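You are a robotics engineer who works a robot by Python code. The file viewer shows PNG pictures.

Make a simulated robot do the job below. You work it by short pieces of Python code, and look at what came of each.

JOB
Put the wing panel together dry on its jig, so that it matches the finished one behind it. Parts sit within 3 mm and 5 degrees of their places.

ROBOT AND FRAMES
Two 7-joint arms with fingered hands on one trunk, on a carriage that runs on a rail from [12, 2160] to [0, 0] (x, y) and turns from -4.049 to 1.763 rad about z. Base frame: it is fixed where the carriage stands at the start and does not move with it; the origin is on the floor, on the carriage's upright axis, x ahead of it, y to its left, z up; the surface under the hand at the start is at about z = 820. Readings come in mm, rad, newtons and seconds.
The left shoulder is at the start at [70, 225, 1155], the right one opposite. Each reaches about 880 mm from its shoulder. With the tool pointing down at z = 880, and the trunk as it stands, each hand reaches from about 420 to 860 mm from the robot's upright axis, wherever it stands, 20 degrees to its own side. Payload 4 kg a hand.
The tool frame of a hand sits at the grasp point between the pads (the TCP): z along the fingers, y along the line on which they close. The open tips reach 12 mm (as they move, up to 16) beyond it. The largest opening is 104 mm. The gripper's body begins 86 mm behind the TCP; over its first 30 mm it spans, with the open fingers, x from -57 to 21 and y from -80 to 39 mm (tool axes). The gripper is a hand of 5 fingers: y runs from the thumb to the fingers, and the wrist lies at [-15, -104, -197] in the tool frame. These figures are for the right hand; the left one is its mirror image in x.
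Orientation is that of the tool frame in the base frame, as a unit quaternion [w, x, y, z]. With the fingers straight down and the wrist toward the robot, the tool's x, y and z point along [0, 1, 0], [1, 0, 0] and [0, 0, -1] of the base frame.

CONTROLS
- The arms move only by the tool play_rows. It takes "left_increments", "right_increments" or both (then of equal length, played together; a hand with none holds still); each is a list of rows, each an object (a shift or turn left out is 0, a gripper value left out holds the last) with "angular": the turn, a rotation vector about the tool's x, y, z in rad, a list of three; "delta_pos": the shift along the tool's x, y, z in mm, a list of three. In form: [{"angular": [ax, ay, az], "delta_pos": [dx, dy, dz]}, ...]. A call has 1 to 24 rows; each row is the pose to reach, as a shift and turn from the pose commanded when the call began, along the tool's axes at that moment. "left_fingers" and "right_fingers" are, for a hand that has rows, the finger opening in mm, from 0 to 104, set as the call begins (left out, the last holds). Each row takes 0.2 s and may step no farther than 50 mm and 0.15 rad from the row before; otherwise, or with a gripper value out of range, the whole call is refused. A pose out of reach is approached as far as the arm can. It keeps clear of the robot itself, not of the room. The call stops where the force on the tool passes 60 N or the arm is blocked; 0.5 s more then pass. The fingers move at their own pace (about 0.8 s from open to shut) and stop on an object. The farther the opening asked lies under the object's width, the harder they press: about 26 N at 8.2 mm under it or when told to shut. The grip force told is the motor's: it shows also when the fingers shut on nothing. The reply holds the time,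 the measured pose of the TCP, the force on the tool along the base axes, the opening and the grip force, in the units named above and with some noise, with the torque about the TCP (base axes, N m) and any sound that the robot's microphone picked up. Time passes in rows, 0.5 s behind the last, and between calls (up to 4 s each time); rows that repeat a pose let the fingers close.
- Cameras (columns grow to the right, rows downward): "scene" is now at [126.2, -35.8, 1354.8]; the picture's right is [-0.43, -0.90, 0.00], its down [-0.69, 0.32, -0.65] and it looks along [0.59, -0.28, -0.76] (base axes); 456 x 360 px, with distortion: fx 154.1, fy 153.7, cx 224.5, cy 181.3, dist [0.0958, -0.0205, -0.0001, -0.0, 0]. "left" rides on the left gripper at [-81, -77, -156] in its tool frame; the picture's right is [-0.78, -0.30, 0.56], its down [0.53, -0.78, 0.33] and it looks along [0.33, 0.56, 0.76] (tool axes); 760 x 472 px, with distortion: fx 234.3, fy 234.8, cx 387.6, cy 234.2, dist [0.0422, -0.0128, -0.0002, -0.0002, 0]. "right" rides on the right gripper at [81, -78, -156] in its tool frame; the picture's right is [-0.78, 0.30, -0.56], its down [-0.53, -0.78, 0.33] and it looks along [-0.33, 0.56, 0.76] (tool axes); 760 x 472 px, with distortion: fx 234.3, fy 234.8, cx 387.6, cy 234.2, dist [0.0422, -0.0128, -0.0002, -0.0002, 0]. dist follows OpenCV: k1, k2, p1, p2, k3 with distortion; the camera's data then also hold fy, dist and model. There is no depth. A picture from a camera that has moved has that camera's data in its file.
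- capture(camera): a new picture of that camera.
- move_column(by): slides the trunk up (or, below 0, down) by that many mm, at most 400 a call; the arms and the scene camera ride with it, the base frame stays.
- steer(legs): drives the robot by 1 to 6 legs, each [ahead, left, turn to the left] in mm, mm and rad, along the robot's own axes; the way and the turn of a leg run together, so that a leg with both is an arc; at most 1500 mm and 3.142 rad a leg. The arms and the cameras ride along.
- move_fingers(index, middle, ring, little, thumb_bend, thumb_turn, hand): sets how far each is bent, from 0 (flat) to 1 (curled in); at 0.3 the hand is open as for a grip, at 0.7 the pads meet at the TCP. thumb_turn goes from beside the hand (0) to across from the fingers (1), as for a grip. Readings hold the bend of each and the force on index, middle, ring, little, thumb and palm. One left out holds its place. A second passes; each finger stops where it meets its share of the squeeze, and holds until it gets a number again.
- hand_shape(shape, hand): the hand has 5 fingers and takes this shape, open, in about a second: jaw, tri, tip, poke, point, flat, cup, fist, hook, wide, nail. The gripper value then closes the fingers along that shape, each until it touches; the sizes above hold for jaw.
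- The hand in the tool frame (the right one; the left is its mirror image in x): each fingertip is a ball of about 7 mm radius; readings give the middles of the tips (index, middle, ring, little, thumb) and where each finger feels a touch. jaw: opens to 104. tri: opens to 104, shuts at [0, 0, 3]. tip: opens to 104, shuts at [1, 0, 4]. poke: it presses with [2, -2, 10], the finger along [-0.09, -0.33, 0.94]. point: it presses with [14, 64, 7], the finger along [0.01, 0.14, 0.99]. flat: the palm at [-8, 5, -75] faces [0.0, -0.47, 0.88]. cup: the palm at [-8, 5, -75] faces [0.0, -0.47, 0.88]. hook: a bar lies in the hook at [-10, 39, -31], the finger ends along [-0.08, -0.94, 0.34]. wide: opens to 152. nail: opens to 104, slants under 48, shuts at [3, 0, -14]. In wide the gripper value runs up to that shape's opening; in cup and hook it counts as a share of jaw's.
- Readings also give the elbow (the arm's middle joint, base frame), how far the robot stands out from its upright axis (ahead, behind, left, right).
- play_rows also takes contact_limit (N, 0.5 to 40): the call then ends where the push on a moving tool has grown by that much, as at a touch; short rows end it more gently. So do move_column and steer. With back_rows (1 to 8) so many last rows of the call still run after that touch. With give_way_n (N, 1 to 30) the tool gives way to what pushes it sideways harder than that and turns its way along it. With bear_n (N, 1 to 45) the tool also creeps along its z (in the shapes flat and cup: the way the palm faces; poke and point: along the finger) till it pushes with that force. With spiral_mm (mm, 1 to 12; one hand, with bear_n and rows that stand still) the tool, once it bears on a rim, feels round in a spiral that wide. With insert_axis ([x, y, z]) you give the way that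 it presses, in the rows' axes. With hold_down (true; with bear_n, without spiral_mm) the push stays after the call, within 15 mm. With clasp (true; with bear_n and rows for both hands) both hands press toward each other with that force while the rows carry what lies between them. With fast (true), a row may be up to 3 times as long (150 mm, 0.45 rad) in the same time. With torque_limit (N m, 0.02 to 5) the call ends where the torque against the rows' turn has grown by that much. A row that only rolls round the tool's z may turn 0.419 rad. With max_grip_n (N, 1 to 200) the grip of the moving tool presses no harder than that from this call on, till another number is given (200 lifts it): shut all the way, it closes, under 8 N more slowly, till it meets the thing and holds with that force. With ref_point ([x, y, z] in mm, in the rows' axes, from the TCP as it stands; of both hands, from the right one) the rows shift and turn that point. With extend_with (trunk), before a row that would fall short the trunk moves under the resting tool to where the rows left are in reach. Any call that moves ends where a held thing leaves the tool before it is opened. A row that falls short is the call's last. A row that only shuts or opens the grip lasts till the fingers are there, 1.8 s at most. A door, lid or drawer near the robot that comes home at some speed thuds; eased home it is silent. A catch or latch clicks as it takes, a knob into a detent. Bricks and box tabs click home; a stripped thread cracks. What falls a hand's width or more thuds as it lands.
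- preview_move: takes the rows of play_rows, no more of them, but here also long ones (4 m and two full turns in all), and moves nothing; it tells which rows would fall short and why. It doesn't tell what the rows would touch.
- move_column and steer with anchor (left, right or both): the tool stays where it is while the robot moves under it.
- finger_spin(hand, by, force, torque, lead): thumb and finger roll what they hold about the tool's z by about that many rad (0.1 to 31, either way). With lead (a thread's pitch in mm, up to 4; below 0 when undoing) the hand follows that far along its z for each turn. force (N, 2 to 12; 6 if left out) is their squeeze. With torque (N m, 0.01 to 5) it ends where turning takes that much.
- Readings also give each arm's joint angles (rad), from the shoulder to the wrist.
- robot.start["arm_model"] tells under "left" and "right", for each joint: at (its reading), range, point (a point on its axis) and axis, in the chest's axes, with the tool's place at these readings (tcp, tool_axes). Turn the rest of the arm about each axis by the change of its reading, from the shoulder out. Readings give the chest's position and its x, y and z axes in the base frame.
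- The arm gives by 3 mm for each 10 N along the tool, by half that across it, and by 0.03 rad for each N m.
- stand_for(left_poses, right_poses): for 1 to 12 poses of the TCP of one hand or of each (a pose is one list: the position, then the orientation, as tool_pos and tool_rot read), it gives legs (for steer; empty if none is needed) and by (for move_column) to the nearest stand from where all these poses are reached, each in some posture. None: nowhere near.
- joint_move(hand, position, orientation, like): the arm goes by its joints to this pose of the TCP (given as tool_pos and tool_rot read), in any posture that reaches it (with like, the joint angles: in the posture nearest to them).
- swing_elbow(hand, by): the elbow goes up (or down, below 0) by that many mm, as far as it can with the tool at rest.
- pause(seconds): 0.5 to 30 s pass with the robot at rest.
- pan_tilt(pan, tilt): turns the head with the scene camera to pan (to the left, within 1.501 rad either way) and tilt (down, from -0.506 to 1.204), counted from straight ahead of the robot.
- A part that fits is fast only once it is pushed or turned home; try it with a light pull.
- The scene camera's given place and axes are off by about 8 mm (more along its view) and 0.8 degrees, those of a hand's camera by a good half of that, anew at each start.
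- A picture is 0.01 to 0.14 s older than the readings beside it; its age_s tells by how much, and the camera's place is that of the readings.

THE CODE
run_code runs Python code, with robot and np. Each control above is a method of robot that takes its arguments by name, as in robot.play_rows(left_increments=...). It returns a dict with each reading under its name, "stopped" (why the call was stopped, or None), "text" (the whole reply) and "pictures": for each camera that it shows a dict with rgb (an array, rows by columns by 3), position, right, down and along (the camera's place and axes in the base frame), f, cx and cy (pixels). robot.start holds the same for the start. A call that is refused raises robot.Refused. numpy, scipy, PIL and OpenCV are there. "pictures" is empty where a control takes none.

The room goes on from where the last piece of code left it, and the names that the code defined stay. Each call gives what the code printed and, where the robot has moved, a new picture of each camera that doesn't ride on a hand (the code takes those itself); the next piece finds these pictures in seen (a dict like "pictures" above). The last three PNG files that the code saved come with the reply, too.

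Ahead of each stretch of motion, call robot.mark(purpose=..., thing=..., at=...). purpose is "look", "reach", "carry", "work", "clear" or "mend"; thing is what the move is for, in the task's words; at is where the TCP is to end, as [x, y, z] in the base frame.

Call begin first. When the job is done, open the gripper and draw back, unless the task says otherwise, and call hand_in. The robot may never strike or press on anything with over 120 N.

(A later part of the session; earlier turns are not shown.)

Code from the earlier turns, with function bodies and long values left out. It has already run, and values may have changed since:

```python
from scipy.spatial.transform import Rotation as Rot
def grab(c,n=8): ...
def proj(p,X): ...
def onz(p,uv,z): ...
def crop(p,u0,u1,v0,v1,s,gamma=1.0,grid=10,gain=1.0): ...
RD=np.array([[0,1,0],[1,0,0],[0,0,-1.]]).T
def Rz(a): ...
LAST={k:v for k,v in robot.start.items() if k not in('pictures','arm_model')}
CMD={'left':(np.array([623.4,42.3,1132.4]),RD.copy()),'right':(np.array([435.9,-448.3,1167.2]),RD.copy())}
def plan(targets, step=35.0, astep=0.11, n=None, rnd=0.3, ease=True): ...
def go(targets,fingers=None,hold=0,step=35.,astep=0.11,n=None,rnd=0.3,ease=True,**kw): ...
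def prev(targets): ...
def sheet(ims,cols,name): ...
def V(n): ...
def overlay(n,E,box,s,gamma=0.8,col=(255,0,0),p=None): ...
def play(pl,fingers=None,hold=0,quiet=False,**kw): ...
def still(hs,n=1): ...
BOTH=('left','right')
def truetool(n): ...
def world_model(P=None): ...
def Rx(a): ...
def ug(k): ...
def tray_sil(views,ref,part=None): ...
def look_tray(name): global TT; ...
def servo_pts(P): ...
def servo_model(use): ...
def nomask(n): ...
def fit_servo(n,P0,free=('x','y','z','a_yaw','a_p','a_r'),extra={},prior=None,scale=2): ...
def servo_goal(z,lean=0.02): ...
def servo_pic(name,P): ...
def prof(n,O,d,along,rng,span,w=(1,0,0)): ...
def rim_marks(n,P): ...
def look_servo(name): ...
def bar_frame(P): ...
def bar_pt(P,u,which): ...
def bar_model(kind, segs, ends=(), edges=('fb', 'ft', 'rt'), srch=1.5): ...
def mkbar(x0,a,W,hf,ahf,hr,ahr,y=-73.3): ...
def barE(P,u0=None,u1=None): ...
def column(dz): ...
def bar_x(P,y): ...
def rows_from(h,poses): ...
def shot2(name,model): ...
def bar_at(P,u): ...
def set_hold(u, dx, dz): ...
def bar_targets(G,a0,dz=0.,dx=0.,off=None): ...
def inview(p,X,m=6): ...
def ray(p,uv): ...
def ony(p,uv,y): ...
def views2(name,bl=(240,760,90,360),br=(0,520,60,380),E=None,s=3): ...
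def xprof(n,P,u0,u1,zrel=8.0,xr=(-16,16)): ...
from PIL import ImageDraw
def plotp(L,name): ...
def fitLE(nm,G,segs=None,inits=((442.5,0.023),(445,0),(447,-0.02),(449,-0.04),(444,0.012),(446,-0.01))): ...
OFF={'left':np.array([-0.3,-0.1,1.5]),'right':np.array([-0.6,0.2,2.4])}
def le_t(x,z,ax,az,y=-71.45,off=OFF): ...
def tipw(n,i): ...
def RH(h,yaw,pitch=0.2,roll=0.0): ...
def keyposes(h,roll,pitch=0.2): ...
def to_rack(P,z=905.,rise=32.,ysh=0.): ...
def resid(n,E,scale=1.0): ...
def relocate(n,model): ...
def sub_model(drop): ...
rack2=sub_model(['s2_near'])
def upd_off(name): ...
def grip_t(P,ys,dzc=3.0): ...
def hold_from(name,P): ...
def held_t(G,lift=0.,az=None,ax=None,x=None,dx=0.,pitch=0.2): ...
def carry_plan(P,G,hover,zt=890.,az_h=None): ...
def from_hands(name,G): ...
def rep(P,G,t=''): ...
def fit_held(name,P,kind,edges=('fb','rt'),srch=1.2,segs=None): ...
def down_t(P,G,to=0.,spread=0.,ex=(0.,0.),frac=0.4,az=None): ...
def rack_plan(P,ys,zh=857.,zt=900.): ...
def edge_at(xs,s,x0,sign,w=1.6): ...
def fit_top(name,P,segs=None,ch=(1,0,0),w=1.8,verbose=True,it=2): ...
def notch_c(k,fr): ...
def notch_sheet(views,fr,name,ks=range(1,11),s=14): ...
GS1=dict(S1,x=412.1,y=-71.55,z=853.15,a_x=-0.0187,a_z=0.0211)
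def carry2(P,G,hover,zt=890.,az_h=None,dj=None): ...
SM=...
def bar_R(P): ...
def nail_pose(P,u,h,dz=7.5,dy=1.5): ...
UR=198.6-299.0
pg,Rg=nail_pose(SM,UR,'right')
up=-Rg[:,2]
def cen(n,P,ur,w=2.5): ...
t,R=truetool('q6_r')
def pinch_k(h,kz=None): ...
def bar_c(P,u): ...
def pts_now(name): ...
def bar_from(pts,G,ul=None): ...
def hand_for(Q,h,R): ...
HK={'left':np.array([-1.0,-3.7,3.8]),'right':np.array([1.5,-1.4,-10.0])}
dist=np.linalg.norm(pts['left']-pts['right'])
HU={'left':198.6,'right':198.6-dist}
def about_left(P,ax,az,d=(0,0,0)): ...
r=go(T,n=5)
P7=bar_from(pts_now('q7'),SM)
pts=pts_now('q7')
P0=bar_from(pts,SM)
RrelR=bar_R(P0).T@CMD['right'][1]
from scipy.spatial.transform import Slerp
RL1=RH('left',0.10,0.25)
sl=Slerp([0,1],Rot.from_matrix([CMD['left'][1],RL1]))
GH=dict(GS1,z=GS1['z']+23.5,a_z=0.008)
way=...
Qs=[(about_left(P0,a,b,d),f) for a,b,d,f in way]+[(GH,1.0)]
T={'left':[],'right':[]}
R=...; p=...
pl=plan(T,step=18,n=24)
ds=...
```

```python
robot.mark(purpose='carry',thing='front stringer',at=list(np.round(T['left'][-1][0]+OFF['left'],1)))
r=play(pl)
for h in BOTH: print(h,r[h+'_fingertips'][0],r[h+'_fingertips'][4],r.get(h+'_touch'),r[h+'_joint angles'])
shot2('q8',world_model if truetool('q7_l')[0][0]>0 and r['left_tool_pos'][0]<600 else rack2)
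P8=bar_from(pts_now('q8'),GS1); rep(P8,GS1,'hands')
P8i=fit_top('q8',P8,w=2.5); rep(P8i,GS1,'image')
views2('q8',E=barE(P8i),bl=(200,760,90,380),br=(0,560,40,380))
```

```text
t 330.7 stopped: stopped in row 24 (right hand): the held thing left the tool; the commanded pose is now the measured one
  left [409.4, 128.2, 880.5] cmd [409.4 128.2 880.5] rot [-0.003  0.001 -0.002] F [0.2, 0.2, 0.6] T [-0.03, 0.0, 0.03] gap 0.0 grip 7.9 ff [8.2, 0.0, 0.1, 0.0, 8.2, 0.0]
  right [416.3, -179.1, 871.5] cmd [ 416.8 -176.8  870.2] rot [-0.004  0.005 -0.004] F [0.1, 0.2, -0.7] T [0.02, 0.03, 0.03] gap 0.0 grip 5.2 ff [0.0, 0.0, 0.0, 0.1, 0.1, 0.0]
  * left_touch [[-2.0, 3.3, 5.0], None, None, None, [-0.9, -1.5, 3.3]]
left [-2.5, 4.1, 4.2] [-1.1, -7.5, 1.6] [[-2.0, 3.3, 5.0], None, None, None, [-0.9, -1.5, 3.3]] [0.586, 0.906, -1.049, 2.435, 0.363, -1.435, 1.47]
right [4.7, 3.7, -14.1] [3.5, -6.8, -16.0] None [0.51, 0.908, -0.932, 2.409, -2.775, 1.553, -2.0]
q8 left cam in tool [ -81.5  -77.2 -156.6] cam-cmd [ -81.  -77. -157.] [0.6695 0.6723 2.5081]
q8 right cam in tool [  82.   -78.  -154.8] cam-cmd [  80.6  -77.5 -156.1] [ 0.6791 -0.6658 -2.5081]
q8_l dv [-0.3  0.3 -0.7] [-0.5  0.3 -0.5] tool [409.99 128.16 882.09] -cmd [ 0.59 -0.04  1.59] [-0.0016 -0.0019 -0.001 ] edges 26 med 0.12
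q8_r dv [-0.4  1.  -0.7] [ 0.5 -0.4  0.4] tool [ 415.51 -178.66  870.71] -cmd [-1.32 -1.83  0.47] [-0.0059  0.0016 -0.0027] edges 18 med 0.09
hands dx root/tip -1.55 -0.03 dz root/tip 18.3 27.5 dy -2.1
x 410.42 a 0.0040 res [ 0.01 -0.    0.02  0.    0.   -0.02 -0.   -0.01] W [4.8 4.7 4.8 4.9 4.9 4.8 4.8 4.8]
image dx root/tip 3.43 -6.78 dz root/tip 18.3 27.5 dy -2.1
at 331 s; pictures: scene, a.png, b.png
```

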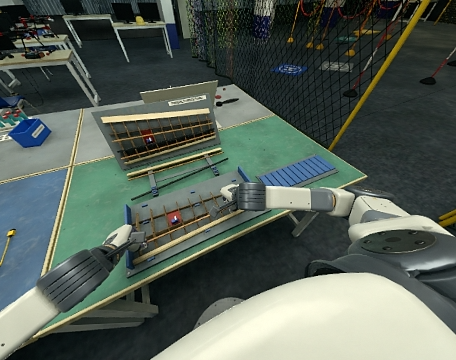

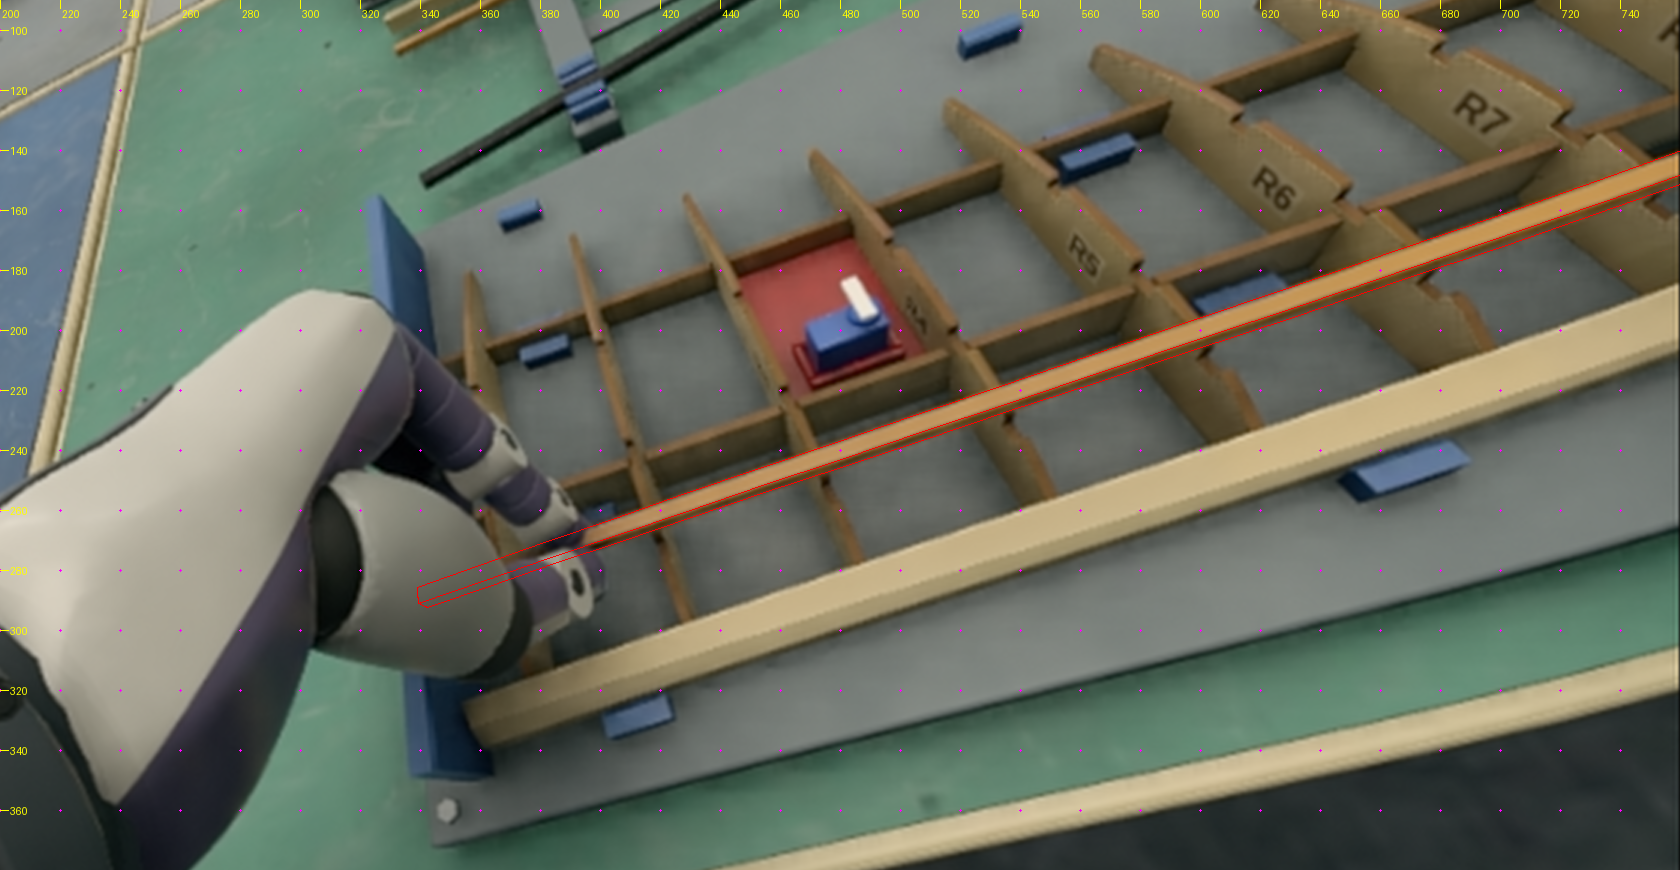

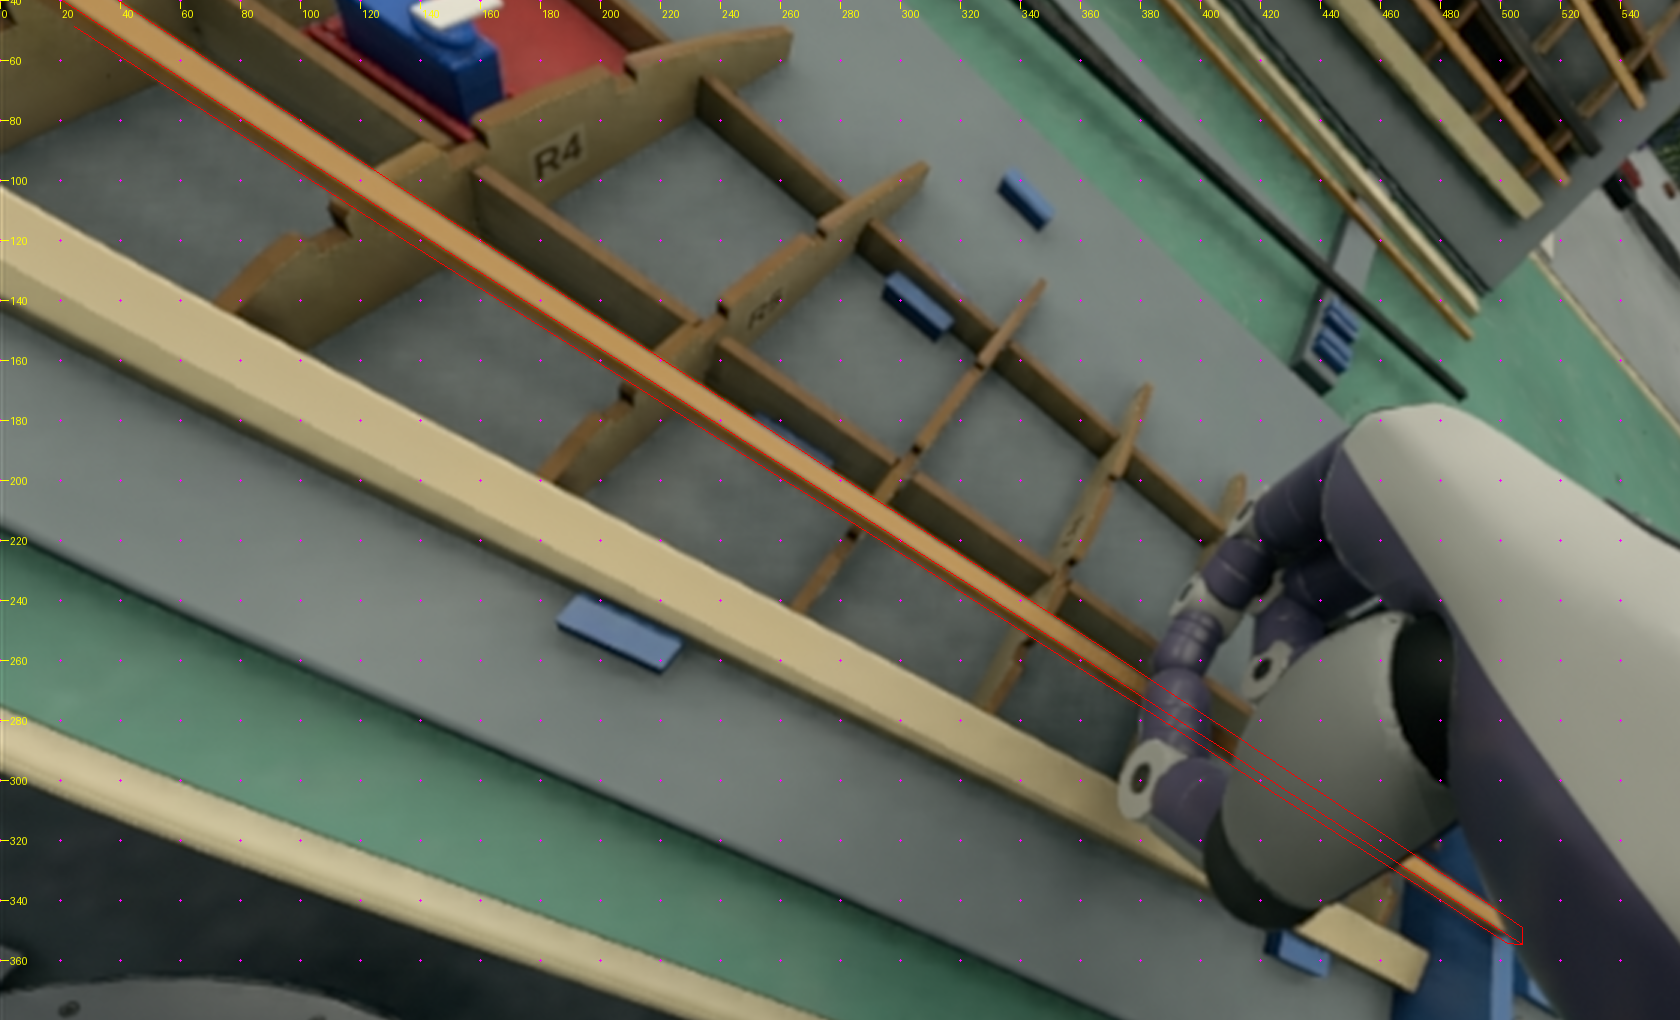

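```python
p=V('q8_r'); print(p['position'],V('q8_l')['position'])
a=crop(p,450,530,300,380,11,gamma=0.7); b=crop(p,355,435,235,315,11,gamma=0.6)
d=ImageDraw.Draw(a)
for z,y,col in [(872.6,-321.65,'red'),(872.6,-329.3,'red')]:
    uv=proj(p,np.array([[x,y,z] for x in np.linspace(385,440,12)])); d.line([((u-450+0.5)*11,(v-300+0.5)*11) for u,v in uv],fill=col)
sheet([a,b],2,'a.png')
for z in (858,868,873,877.6,881): print(z,np.round(onz(p,(501.5,347),z),1),np.round(onz(p,(470,328),z),1))
ps=grab('scene',30); crop(ps,110,270,170,280,10,grid=20).save('b.png')
crop(V('q8_l'),320,430,230,320,10,gamma=0.7).save('c.png')
```

```text
[ 335.91766443 -101.20131463 1019.91606816] [ 332.55617827   79.36239403 1059.61367851]
858 [ 422.6 -347.1  858. ] [ 421.1 -295.8  858. ]
868 [ 417.3 -331.9  868. ] [ 415.8 -283.8  868. ]
873 [ 414.6 -324.3  873. ] [ 413.2 -277.8  873. ]
877.6 [ 412.1 -317.3  877.6] [ 410.8 -272.2  877.6]
881 [ 410.3 -312.1  881. ] [ 409.  -268.2  881. ]
at 331 s; pictures: a.png, b.png, c.png
```

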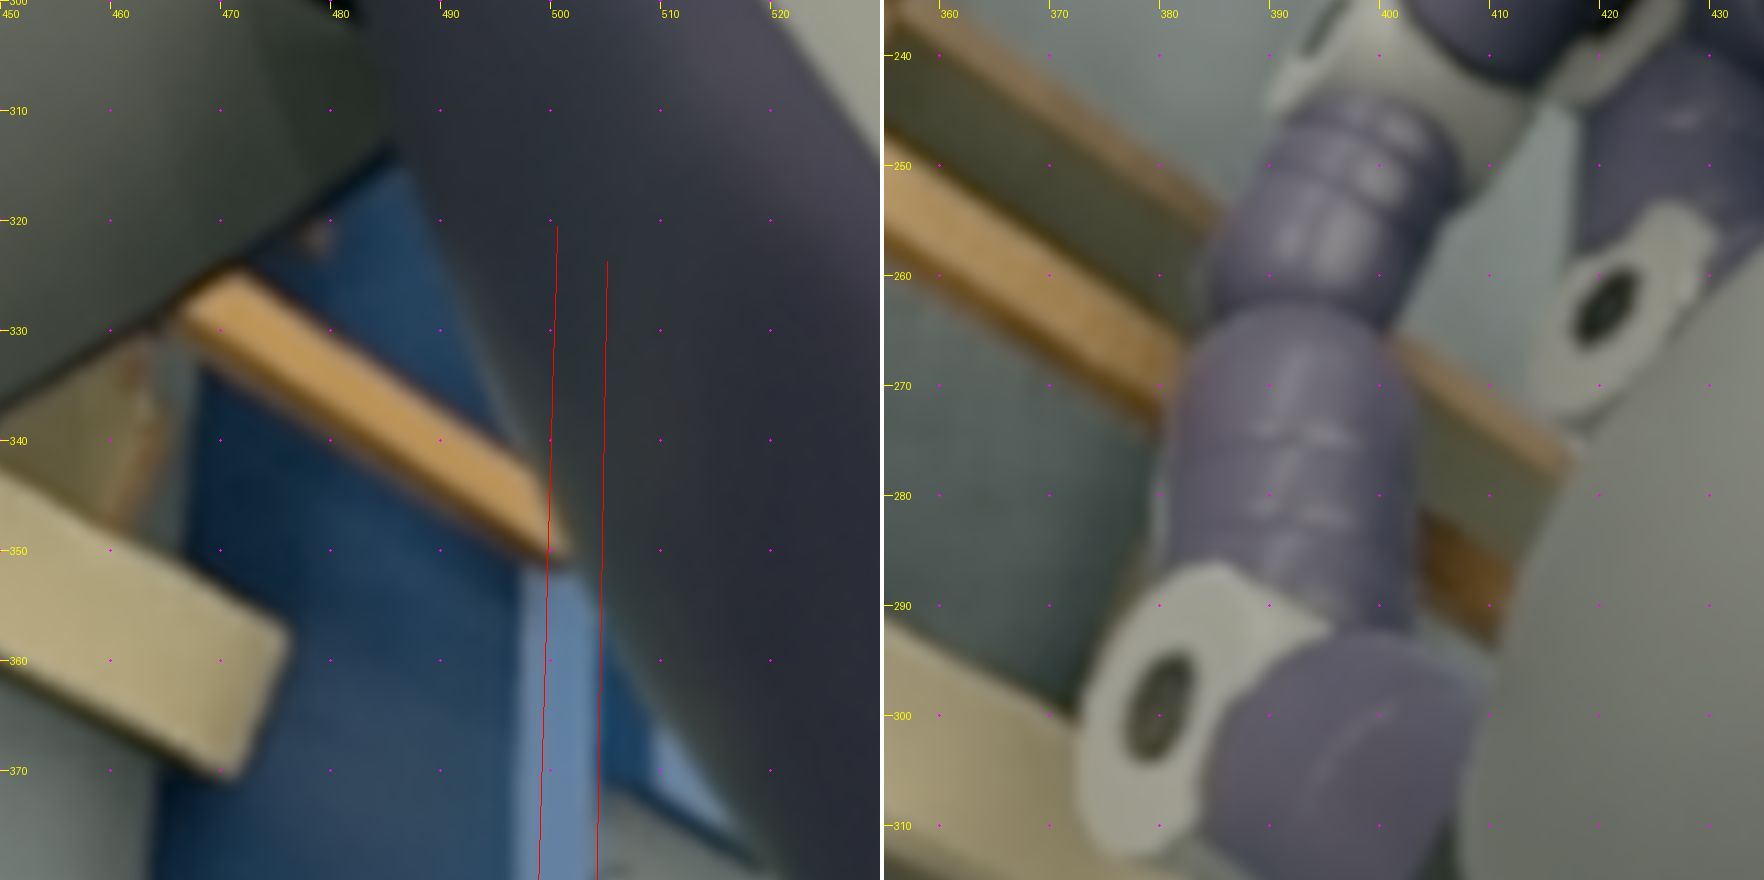

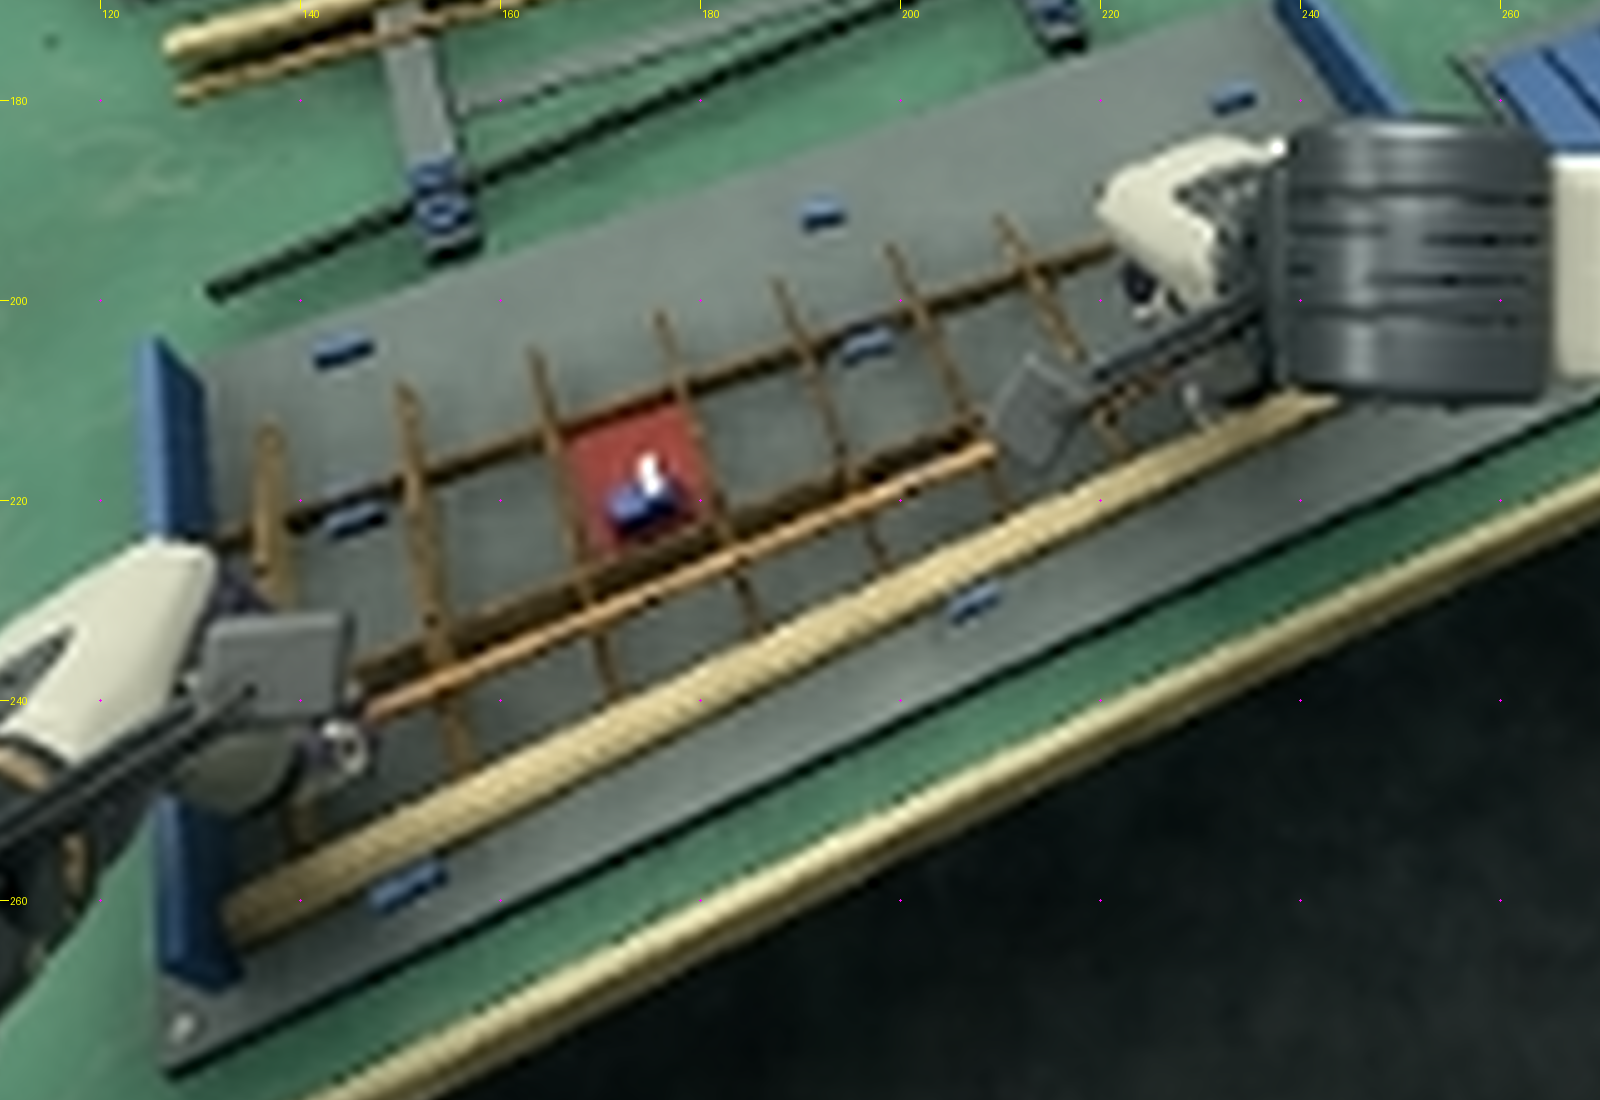

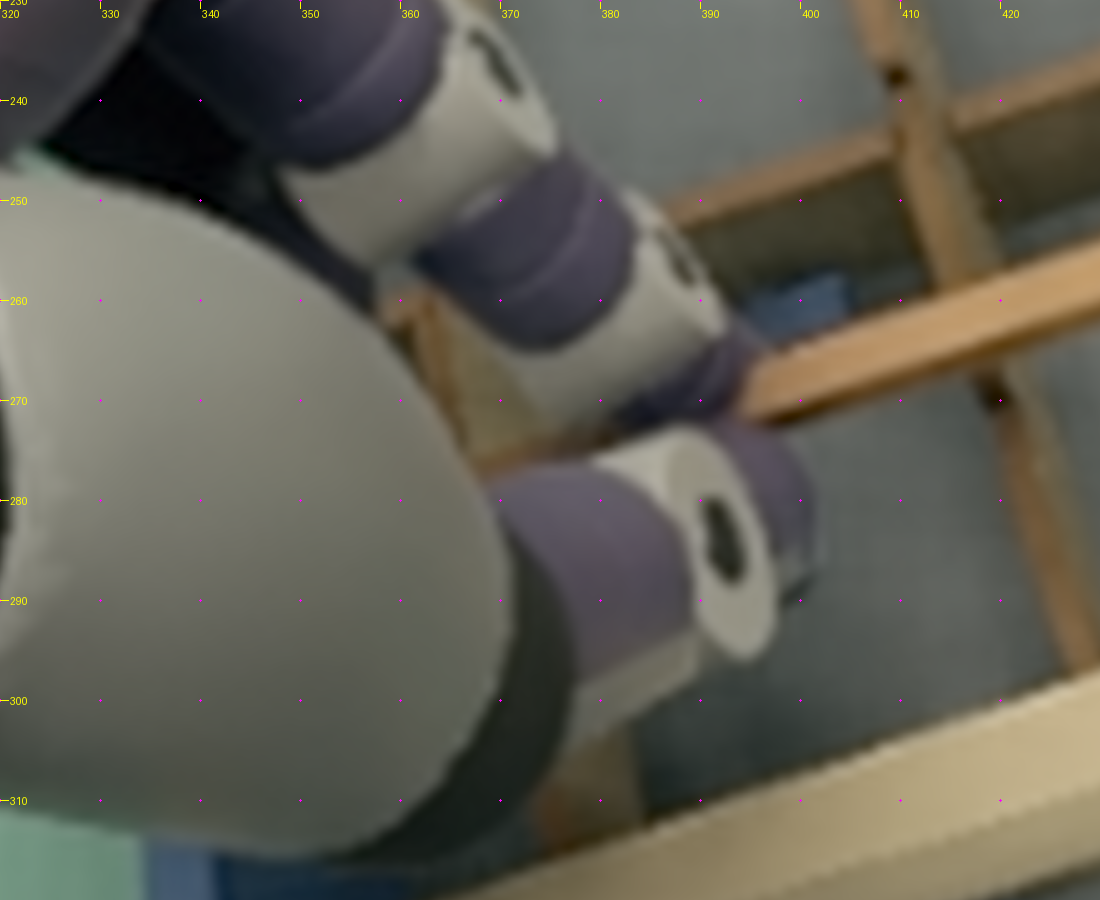

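```python
for h in BOTH:
    t=truetool('q8_'+h[0]); CMD[h]=(np.array(t[0],float),np.array(t[1],float)); OFF[h]=np.zeros(3)
HK['left']=np.array([-1.4,0.9,4.1])
pL=CMD['left'][0]+CMD['left'][1]@HK['left']; print('left pinch',pL)
RLn=Rz(0.012)@Rx(0.033)@CMD['left'][1]
tgtL=bar_c(GS1,198.6)+[0,0.2,6.6]; print(tgtL)
RRn=RH('right',0.0186,0.10)
T={'left':[(tgtL-RLn@HK['left'],RLn)],'right':[(np.array([413.2,-176.,857.]),RRn)]}
_=prev(T)
_=prev({'right':[(np.array([413.2,-176.,857.]),RRn),(np.array([416,-176.,842.]),RRn)]})
```

```text
left pinch [411.13081549 125.88760035 878.4706356 ]
[408.38864104 127.11839363 866.43823936]
every row is in reach
left fingertips at the last pose, as now bent (base frame): [[411.0, 126.0, 866.0], [402.0, 150.0, 925.0], [398.0, 167.0, 927.0], [396.0, 180.0, 931.0], [399.0, 126.0, 868.0]]
right fingertips at the last pose, as now bent (base frame): [[417.0, -172.0, 872.0], [410.0, -190.0, 913.0], [408.0, -208.0, 918.0], [408.0, -220.0, 922.0], [406.0, -175.0, 874.0]]
every row is in reach
right fingertips at the last pose, as now bent (base frame): [[419.0, -172.0, 857.0], [413.0, -190.0, 898.0], [411.0, -208.0, 903.0], [410.0, -220.0, 907.0], [409.0, -175.0, 859.0]]
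at 331 s; pictures: scene
```

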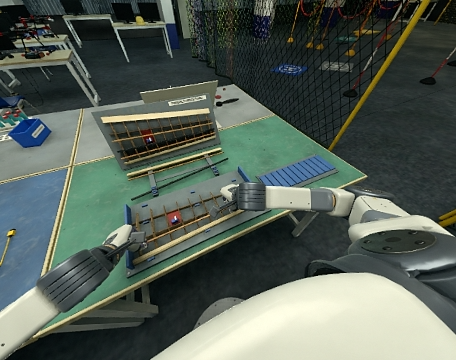

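```python
pe=tgtL-RLn@HK['left']+[0,0.3,0]; p0,R0=CMD['left']
T['left']=[(p0+[-0.8,1.6,-1.0],R0),(pe,RLn)]
T['right']=[(CMD['right'][0]+[-0.5,0.5,0.5],CMD['right'][1]),T['right'][-1]]
robot.mark(purpose='mend',thing='front stringer',at=list(np.round(pe,1)))
r=go(T,n=6,fingers={'right':16},contact_limit=3.5)
for h in BOTH: print(h,r[h+'_fingertips'][0],r[h+'_fingertips'][4],r.get(h+'_touch'),r[h+'_joint angles'])
shot2('q9',world_model)
def left_pinch(name):
    t,R=truetool(name+'_l'); return t+R@pinch_k('left',kz=4.0)
pL=left_pinch('q9'); print('left pinch',pL)
def line_LT(pL,ztip,xtip,G=GS1):
    a_z=(pL[2]-2.5-ztip)/(pL[1]+296.2); a_x=(pL[0]-xtip)/(pL[1]+296.2)
    return dict(G,x=pL[0]-a_x*198.5,y=pL[1]-198.5,z=pL[2]-2.5-a_z*198.5,a_x=a_x,a_z=a_z)
best=max(((np.mean([xprof('q9_r',line_LT(pL,851.5,xt),-75,-30,zrel=5,xr=(-1.5,1.5))[1][:,0].mean()]),xt) for xt in np.arange(402,424,1.)))
P9=line_LT(pL,851.5,best[1]); P9i=fit_top('q9',P9,w=2.5); rep(P9i,GS1,'image')
views2('q9',E=barE(P9i),bl=(200,760,90,380),br=(0,560,40,380))
```

```text
t 332.4 stopped: None
  left [406.6, 129.5, 869.0] cmd [407.2 129.6 870.1] rot [-0.007  0.004 -0.001] F [0.0, -0.6, -0.9] T [-0.01, 0.0, 0.02] gap 0.0 grip 7.4 ff [8.2, 0.0, 0.0, 0.1, 8.2, 0.1]
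  right [412.5, -175.7, 857.2] cmd [ 413.2 -176.   857. ] rot [-0.001  0.005 -0.001] F [0.1, 0.3, -0.4] T [0.02, 0.0, 0.02] gap 15.7 grip 0.0 ff [0.0, 0.0, 0.0, 0.1, 0.1, 0.1]
  * left_touch [[-1.7, 2.8, 2.7], None, None, None, [-1.3, -1.9, 3.0]]
left [-2.5, 4.1, 4.2] [0.9, -8.4, 2.0] [[-1.7, 2.8, 2.7], None, None, None, [-1.3, -1.9, 3.0]] [0.567, 0.89, -1.073, 2.424, 0.316, -1.457, 1.471]
right [3.0, 16.6, -13.1] [2.3, -15.4, -14.0] None [0.433, 0.974, -0.899, 2.391, -2.754, 1.372, -1.953]
q9 left cam in tool [ -81.6  -77.6 -155.3] cam-cmd [ -80.3  -77.5 -155.1] [0.6643 0.6691 2.5088]
q9 right cam in tool [  80.4  -77.  -155.6] cam-cmd [  81.   -76.8 -156.1] [ 0.6742 -0.6651 -2.5082]
q9_l dv [-0.7  0.1 -1. ] [ 1.6  0.3 -1. ] tool [406.69 129.41 869.84] -cmd [-0.53 -0.15 -0.29] [-0.0039  0.0028 -0.0028] edges 26 med 0.11
q9_r dv [-0.7 -0.2 -0.2] [-0.  -1.  -0.7] tool [ 413.66 -176.1   856.97] -cmd [ 0.46 -0.1  -0.03] [-0.0028  0.0024 -0.0015] edges 17 med 0.13
left pinch [407.39992266 127.12823775 866.27194757]
x 403.39 a 0.0207 res [-0.04 -0.03 -0.01  0.02  0.04  0.02  0.01  0.  ] W [4.7 4.8 4.8 4.8 4.8 4.8 4.7 4.8]
image dx root/tip 0.16 -17.58 dz root/tip 6.6 3.1 dy 0.2
at 332 s; pictures: scene, a.png, b.png
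```

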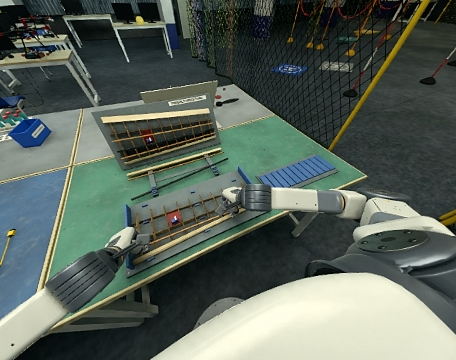

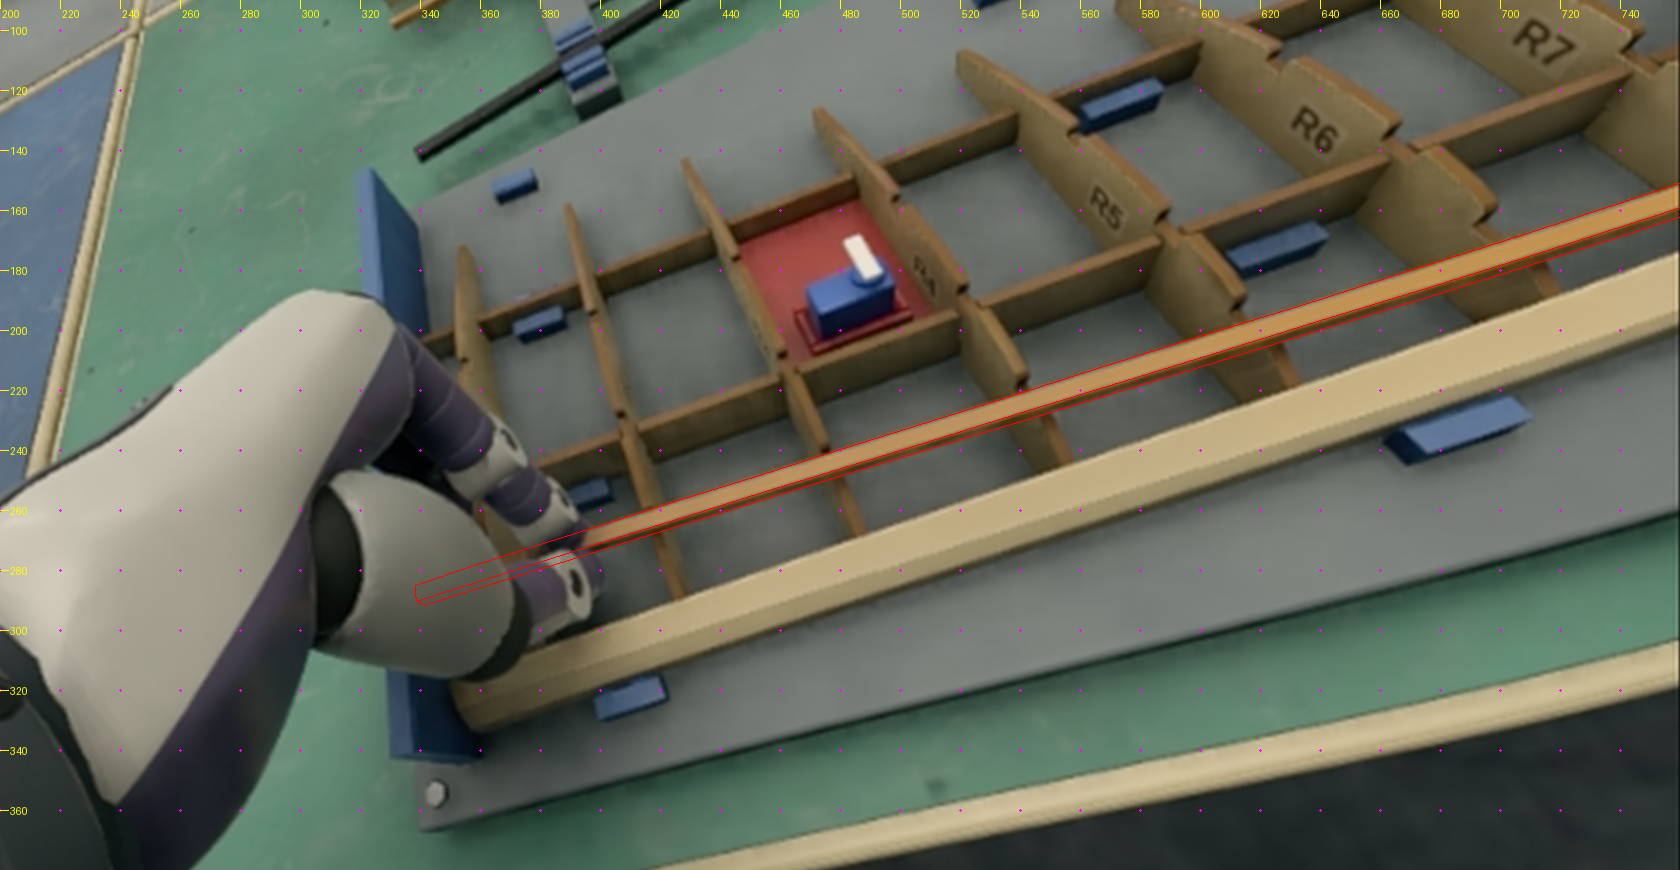

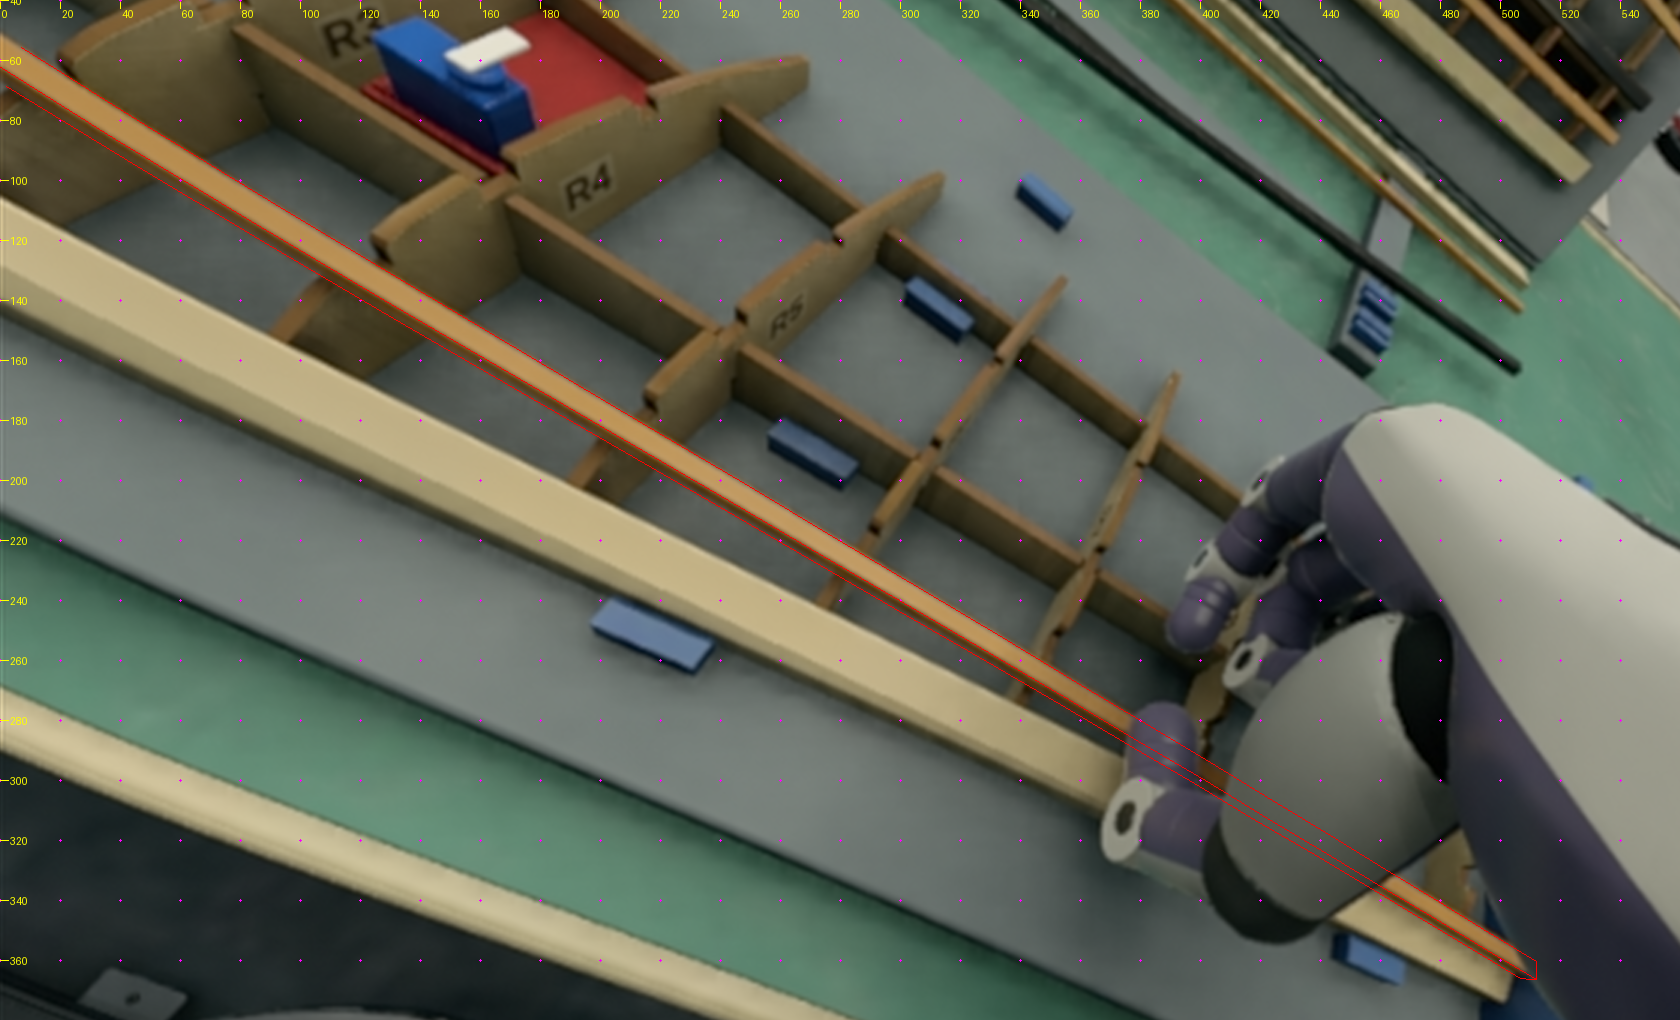

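```python
P9=dict(P9i); zt=863.8-0.037*423.3
P9=line_LT(pL,zt,bar_at(P9i,-225)[0]+0.5*(851.5-zt)); P9=fit_top('q9',P9,w=2.0)
b=bar_at(P9,-103); print(b)
RRn=RH('right',-0.005,0.06)
pe=b-RRn@np.array([2.0,-1.6,-8.8]); print(pe)
OFF['right']=truetool('q9_r')[0]-CMD['right'][0]
pe=pe-OFF['right']-[0,0,0.6]
T={'right':[(np.array([pe[0],pe[1],855.]),RRn),(pe,RRn)]}
_=prev(T)
if 'every row' in _['text']:
    robot.mark(purpose='mend',thing='front stringer',at=list(np.round(pe,1)))
    r=go(T,n=6,contact_limit=3)
    shot2('q10',world_model)
    P10=fit_top('q10',P9,w=2.5)
    t,R=truetool('q10_r'); print('stringer bottom in tool',np.round(R.T@(bar_at(P10,-103)-t),1),r['right_fingertips'][0],r['right_fingertips'][4],r.get('right_touch'),r['right_joint angles'])
    overlay('q10_r',barE(P10),(320,530,200,380),7).save('a.png')
```

```text
x 404.08 a 0.0172 res [-0.07 -0.04 -0.02  0.02  0.05  0.03  0.02  0.01] W [4.8 4.8 4.8 4.8 4.9 4.8 4.7 4.8]
[ 402.31440802 -174.28639877  852.64032358]
[ 403.90704446 -175.7630982   843.73623082]
every row is in reach
right fingertips at the last pose, as now bent (base frame): [[419.0, -174.0, 857.0], [399.0, -187.0, 890.0], [396.0, -204.0, 898.0], [394.0, -217.0, 903.0], [387.0, -174.0, 858.0]]
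t 334.0 stopped: None
  right [402.9, -176.7, 843.6] cmd [ 403.4 -175.7  843.2] rot [ 0.005 -0.     0.005] F [0.8, -0.6, 0.5] T [0.0, 0.03, 0.01] gap 15.7 grip 0.0 ff [0.0, 0.1, 0.1, 0.0, 0.1, 0.1]
  * left_touch [[-2.2, 2.9, 1.6], None, None, None, [-0.9, -2.2, 3.0]]
q10 left cam in tool [ -81.6  -77.6 -155.2] cam-cmd [ -80.3  -77.5 -155.2] [0.6644 0.6693 2.5088]
q10 right cam in tool [  80.8  -76.4 -155.3] cam-cmd [  78.6  -77.3 -156.2] [ 0.6658 -0.6723 -2.507 ]
q10_l dv [-0.6  0.1 -0.9] [ 1.5  0.8 -0.8] tool [406.84 129.46 869.84] -cmd [-0.38 -0.1  -0.29] [-0.0035  0.0023 -0.0024] edges 26 med 0.11
q10_r dv [-1.1 -0.2 -1. ] [-1.2  0.2  1.4] tool [ 403.77 -176.12  843.29] -cmd [ 0.32 -0.46  0.12] [ 0.0037 -0.0009  0.005 ] edges 16 med 0.09
x 401.15 a 0.0326 res [ 0.03  0.02  0.02  0.02 -0.01 -0.02 -0.01 -0.04] W [4.7 4.8 4.7 4.7 4.8 4.8 4.7 4.7]
stringer bottom in tool [ 2.5 -6.  -9.2] [3.0, 16.6, -13.1] [2.3, -15.4, -14.0] None [0.403, 0.956, -0.939, 2.398, -2.84, 1.405, -1.929]
at 334 s; pictures: scene, a.png
```

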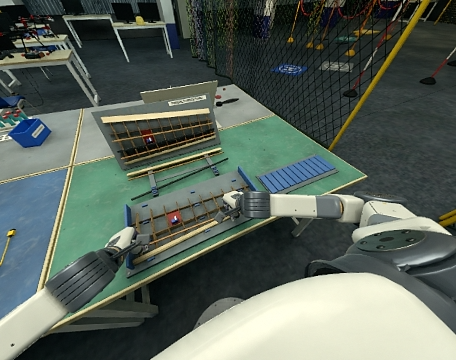

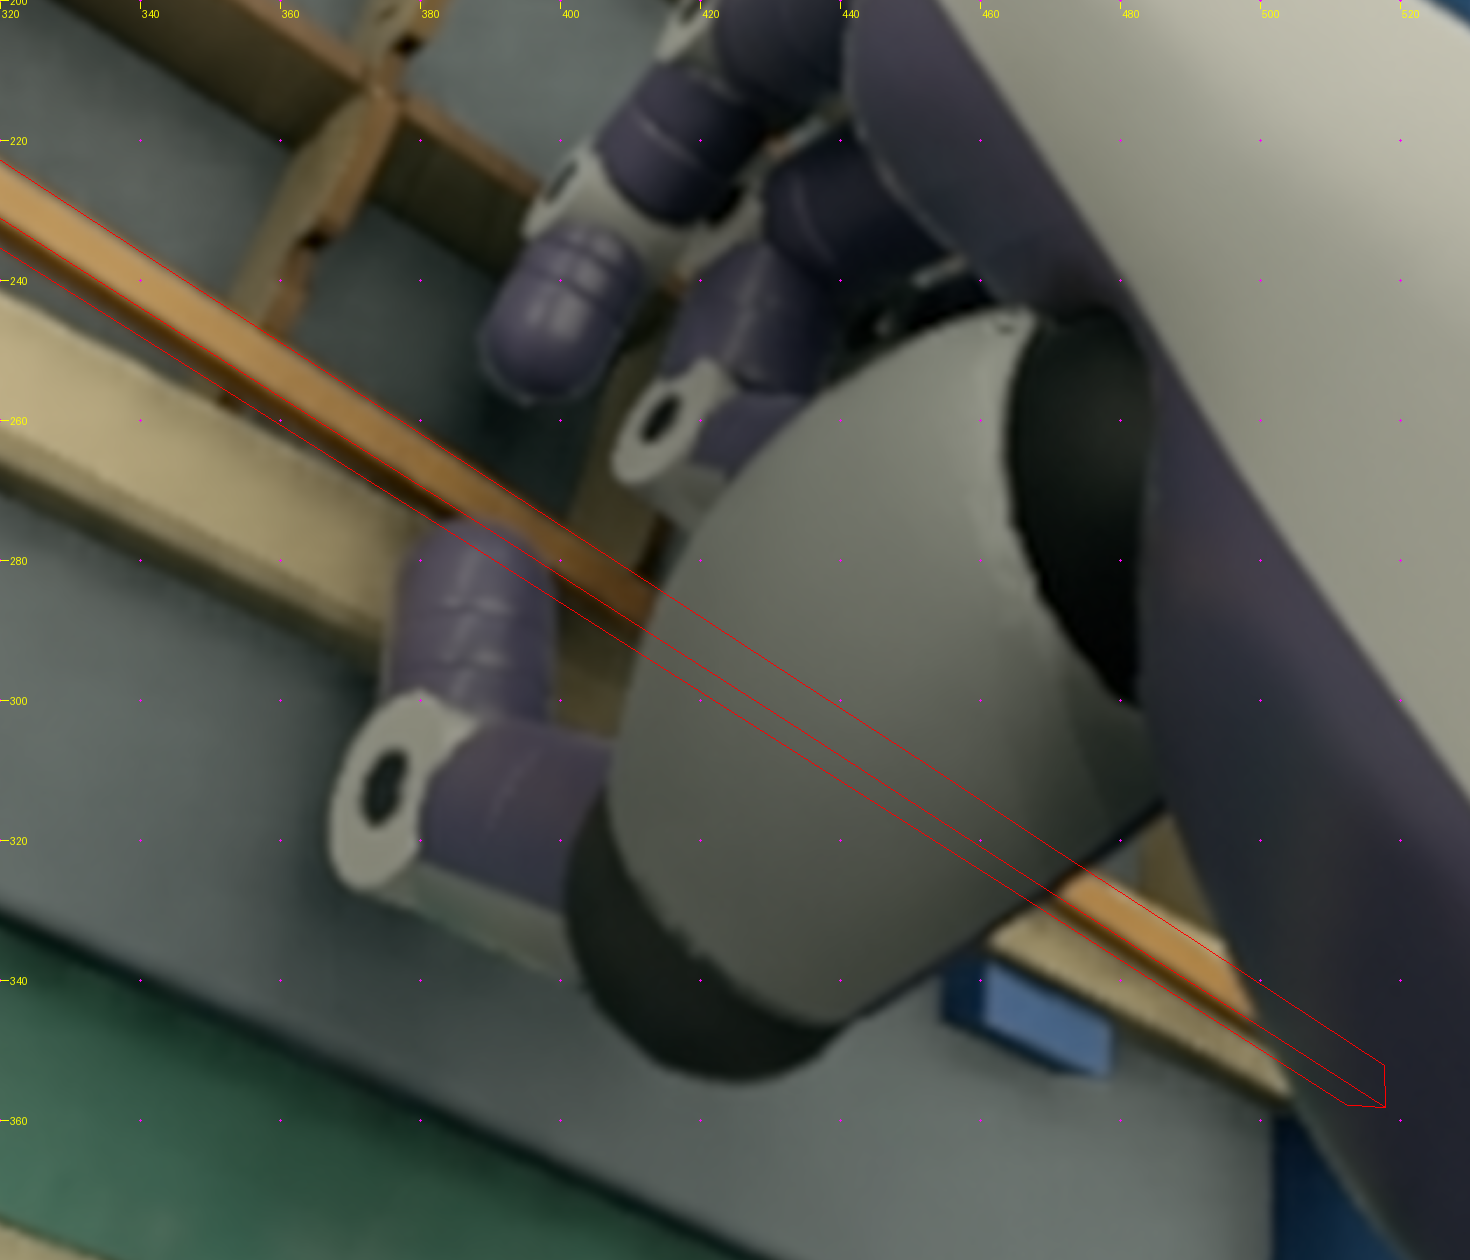

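```python
robot.mark(purpose='mend',thing='front stringer',at=list(np.round(CMD['right'][0],1)))
r=play(still(['right'],1),fingers={'right':0},max_grip_n=5)
for h in BOTH: print(h,LAST[h+'_fingertips'][0],LAST[h+'_fingertips'][4],LAST.get(h+'_touch'),LAST[h+'_finger forces'],LAST[h+'_ft_force'])
shot2('q11',world_model)
P11=fit_top('q11',dict(P10,x=P10['x']+2,a_x=P10['a_x']-0.01),w=3.0)
t,R=truetool('q11_r'); print('stringer bottom in tool',np.round(R.T@(bar_at(P11,-103)-t),1))
overlay('q11_r',barE(P11),(320,530,200,380),7).save('a.png')
```

```text
t 335.4 stopped: None
  right [403.0, -176.9, 843.9] cmd [ 403.4 -175.7  843.2] rot [0.005 0.    0.004] F [-0.6, 0.6, -0.3] T [-0.02, 0.01, -0.04] gap 2.7 grip 4.9 ff [2.7, 0.1, 0.0, 0.1, 2.7, 0.0]
  * left_mean force [0.03, -0.04, -0.16]
  * left_touch [[-2.5, 2.4, 3.7], None, None, None, [-1.2, -2.3, 3.1]]
  * right_mean force [-0.11, -0.08, -0.09]
  * right_touch [[4.0, -0.5, -15.3], None, None, None, [2.0, -5.2, -15.1]]
left [-2.5, 4.1, 4.2] [0.9, -8.4, 2.0] [[-2.5, 2.4, 3.7], None, None, None, [-1.2, -2.3, 3.1]] [8.2, 0.0, 0.1, 0.0, 8.2, 0.0] [0.0, -0.3, 0.5]
right [3.9, 5.5, -14.1] [2.8, -11.6, -16.2] [[4.0, -0.5, -15.3], None, None, None, [2.0, -5.2, -15.1]] [2.7, 0.1, 0.0, 0.1, 2.7, 0.0] [-0.6, 0.6, -0.3]
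q11 left cam in tool [ -81.6  -77.7 -155.2] cam-cmd [ -80.3  -77.6 -155.2] [0.6645 0.6695 2.5088]
q11 right cam in tool [  80.8  -76.6 -155.2] cam-cmd [  78.5  -77.3 -156.4] [ 0.6666 -0.6731 -2.5071]
q11_l dv [-0.7 -0.  -0.9] [ 1.7  0.7 -0.8] tool [406.78 129.47 869.91] -cmd [-0.45 -0.09 -0.22] [-0.0035  0.0024 -0.0023] edges 25 med 0.11
q11_r dv [-0.9  0.5 -0.6] [-0.9  0.1  1.7] tool [ 403.57 -176.97  843.15] -cmd [ 0.12 -1.3  -0.02] [ 0.003  -0.0014  0.0045] edges 17 med 0.09
x 403.39 a 0.0211 res [-0.08 -0.05  0.01  0.02  0.06  0.04  0.02 -0.02] W [4.8 4.8 4.8 4.8 4.9 4.8 4.8 4.8]
stringer bottom in tool [ 3.3 -2.3 -9.3]
at 335 s; pictures: scene, a.png
```

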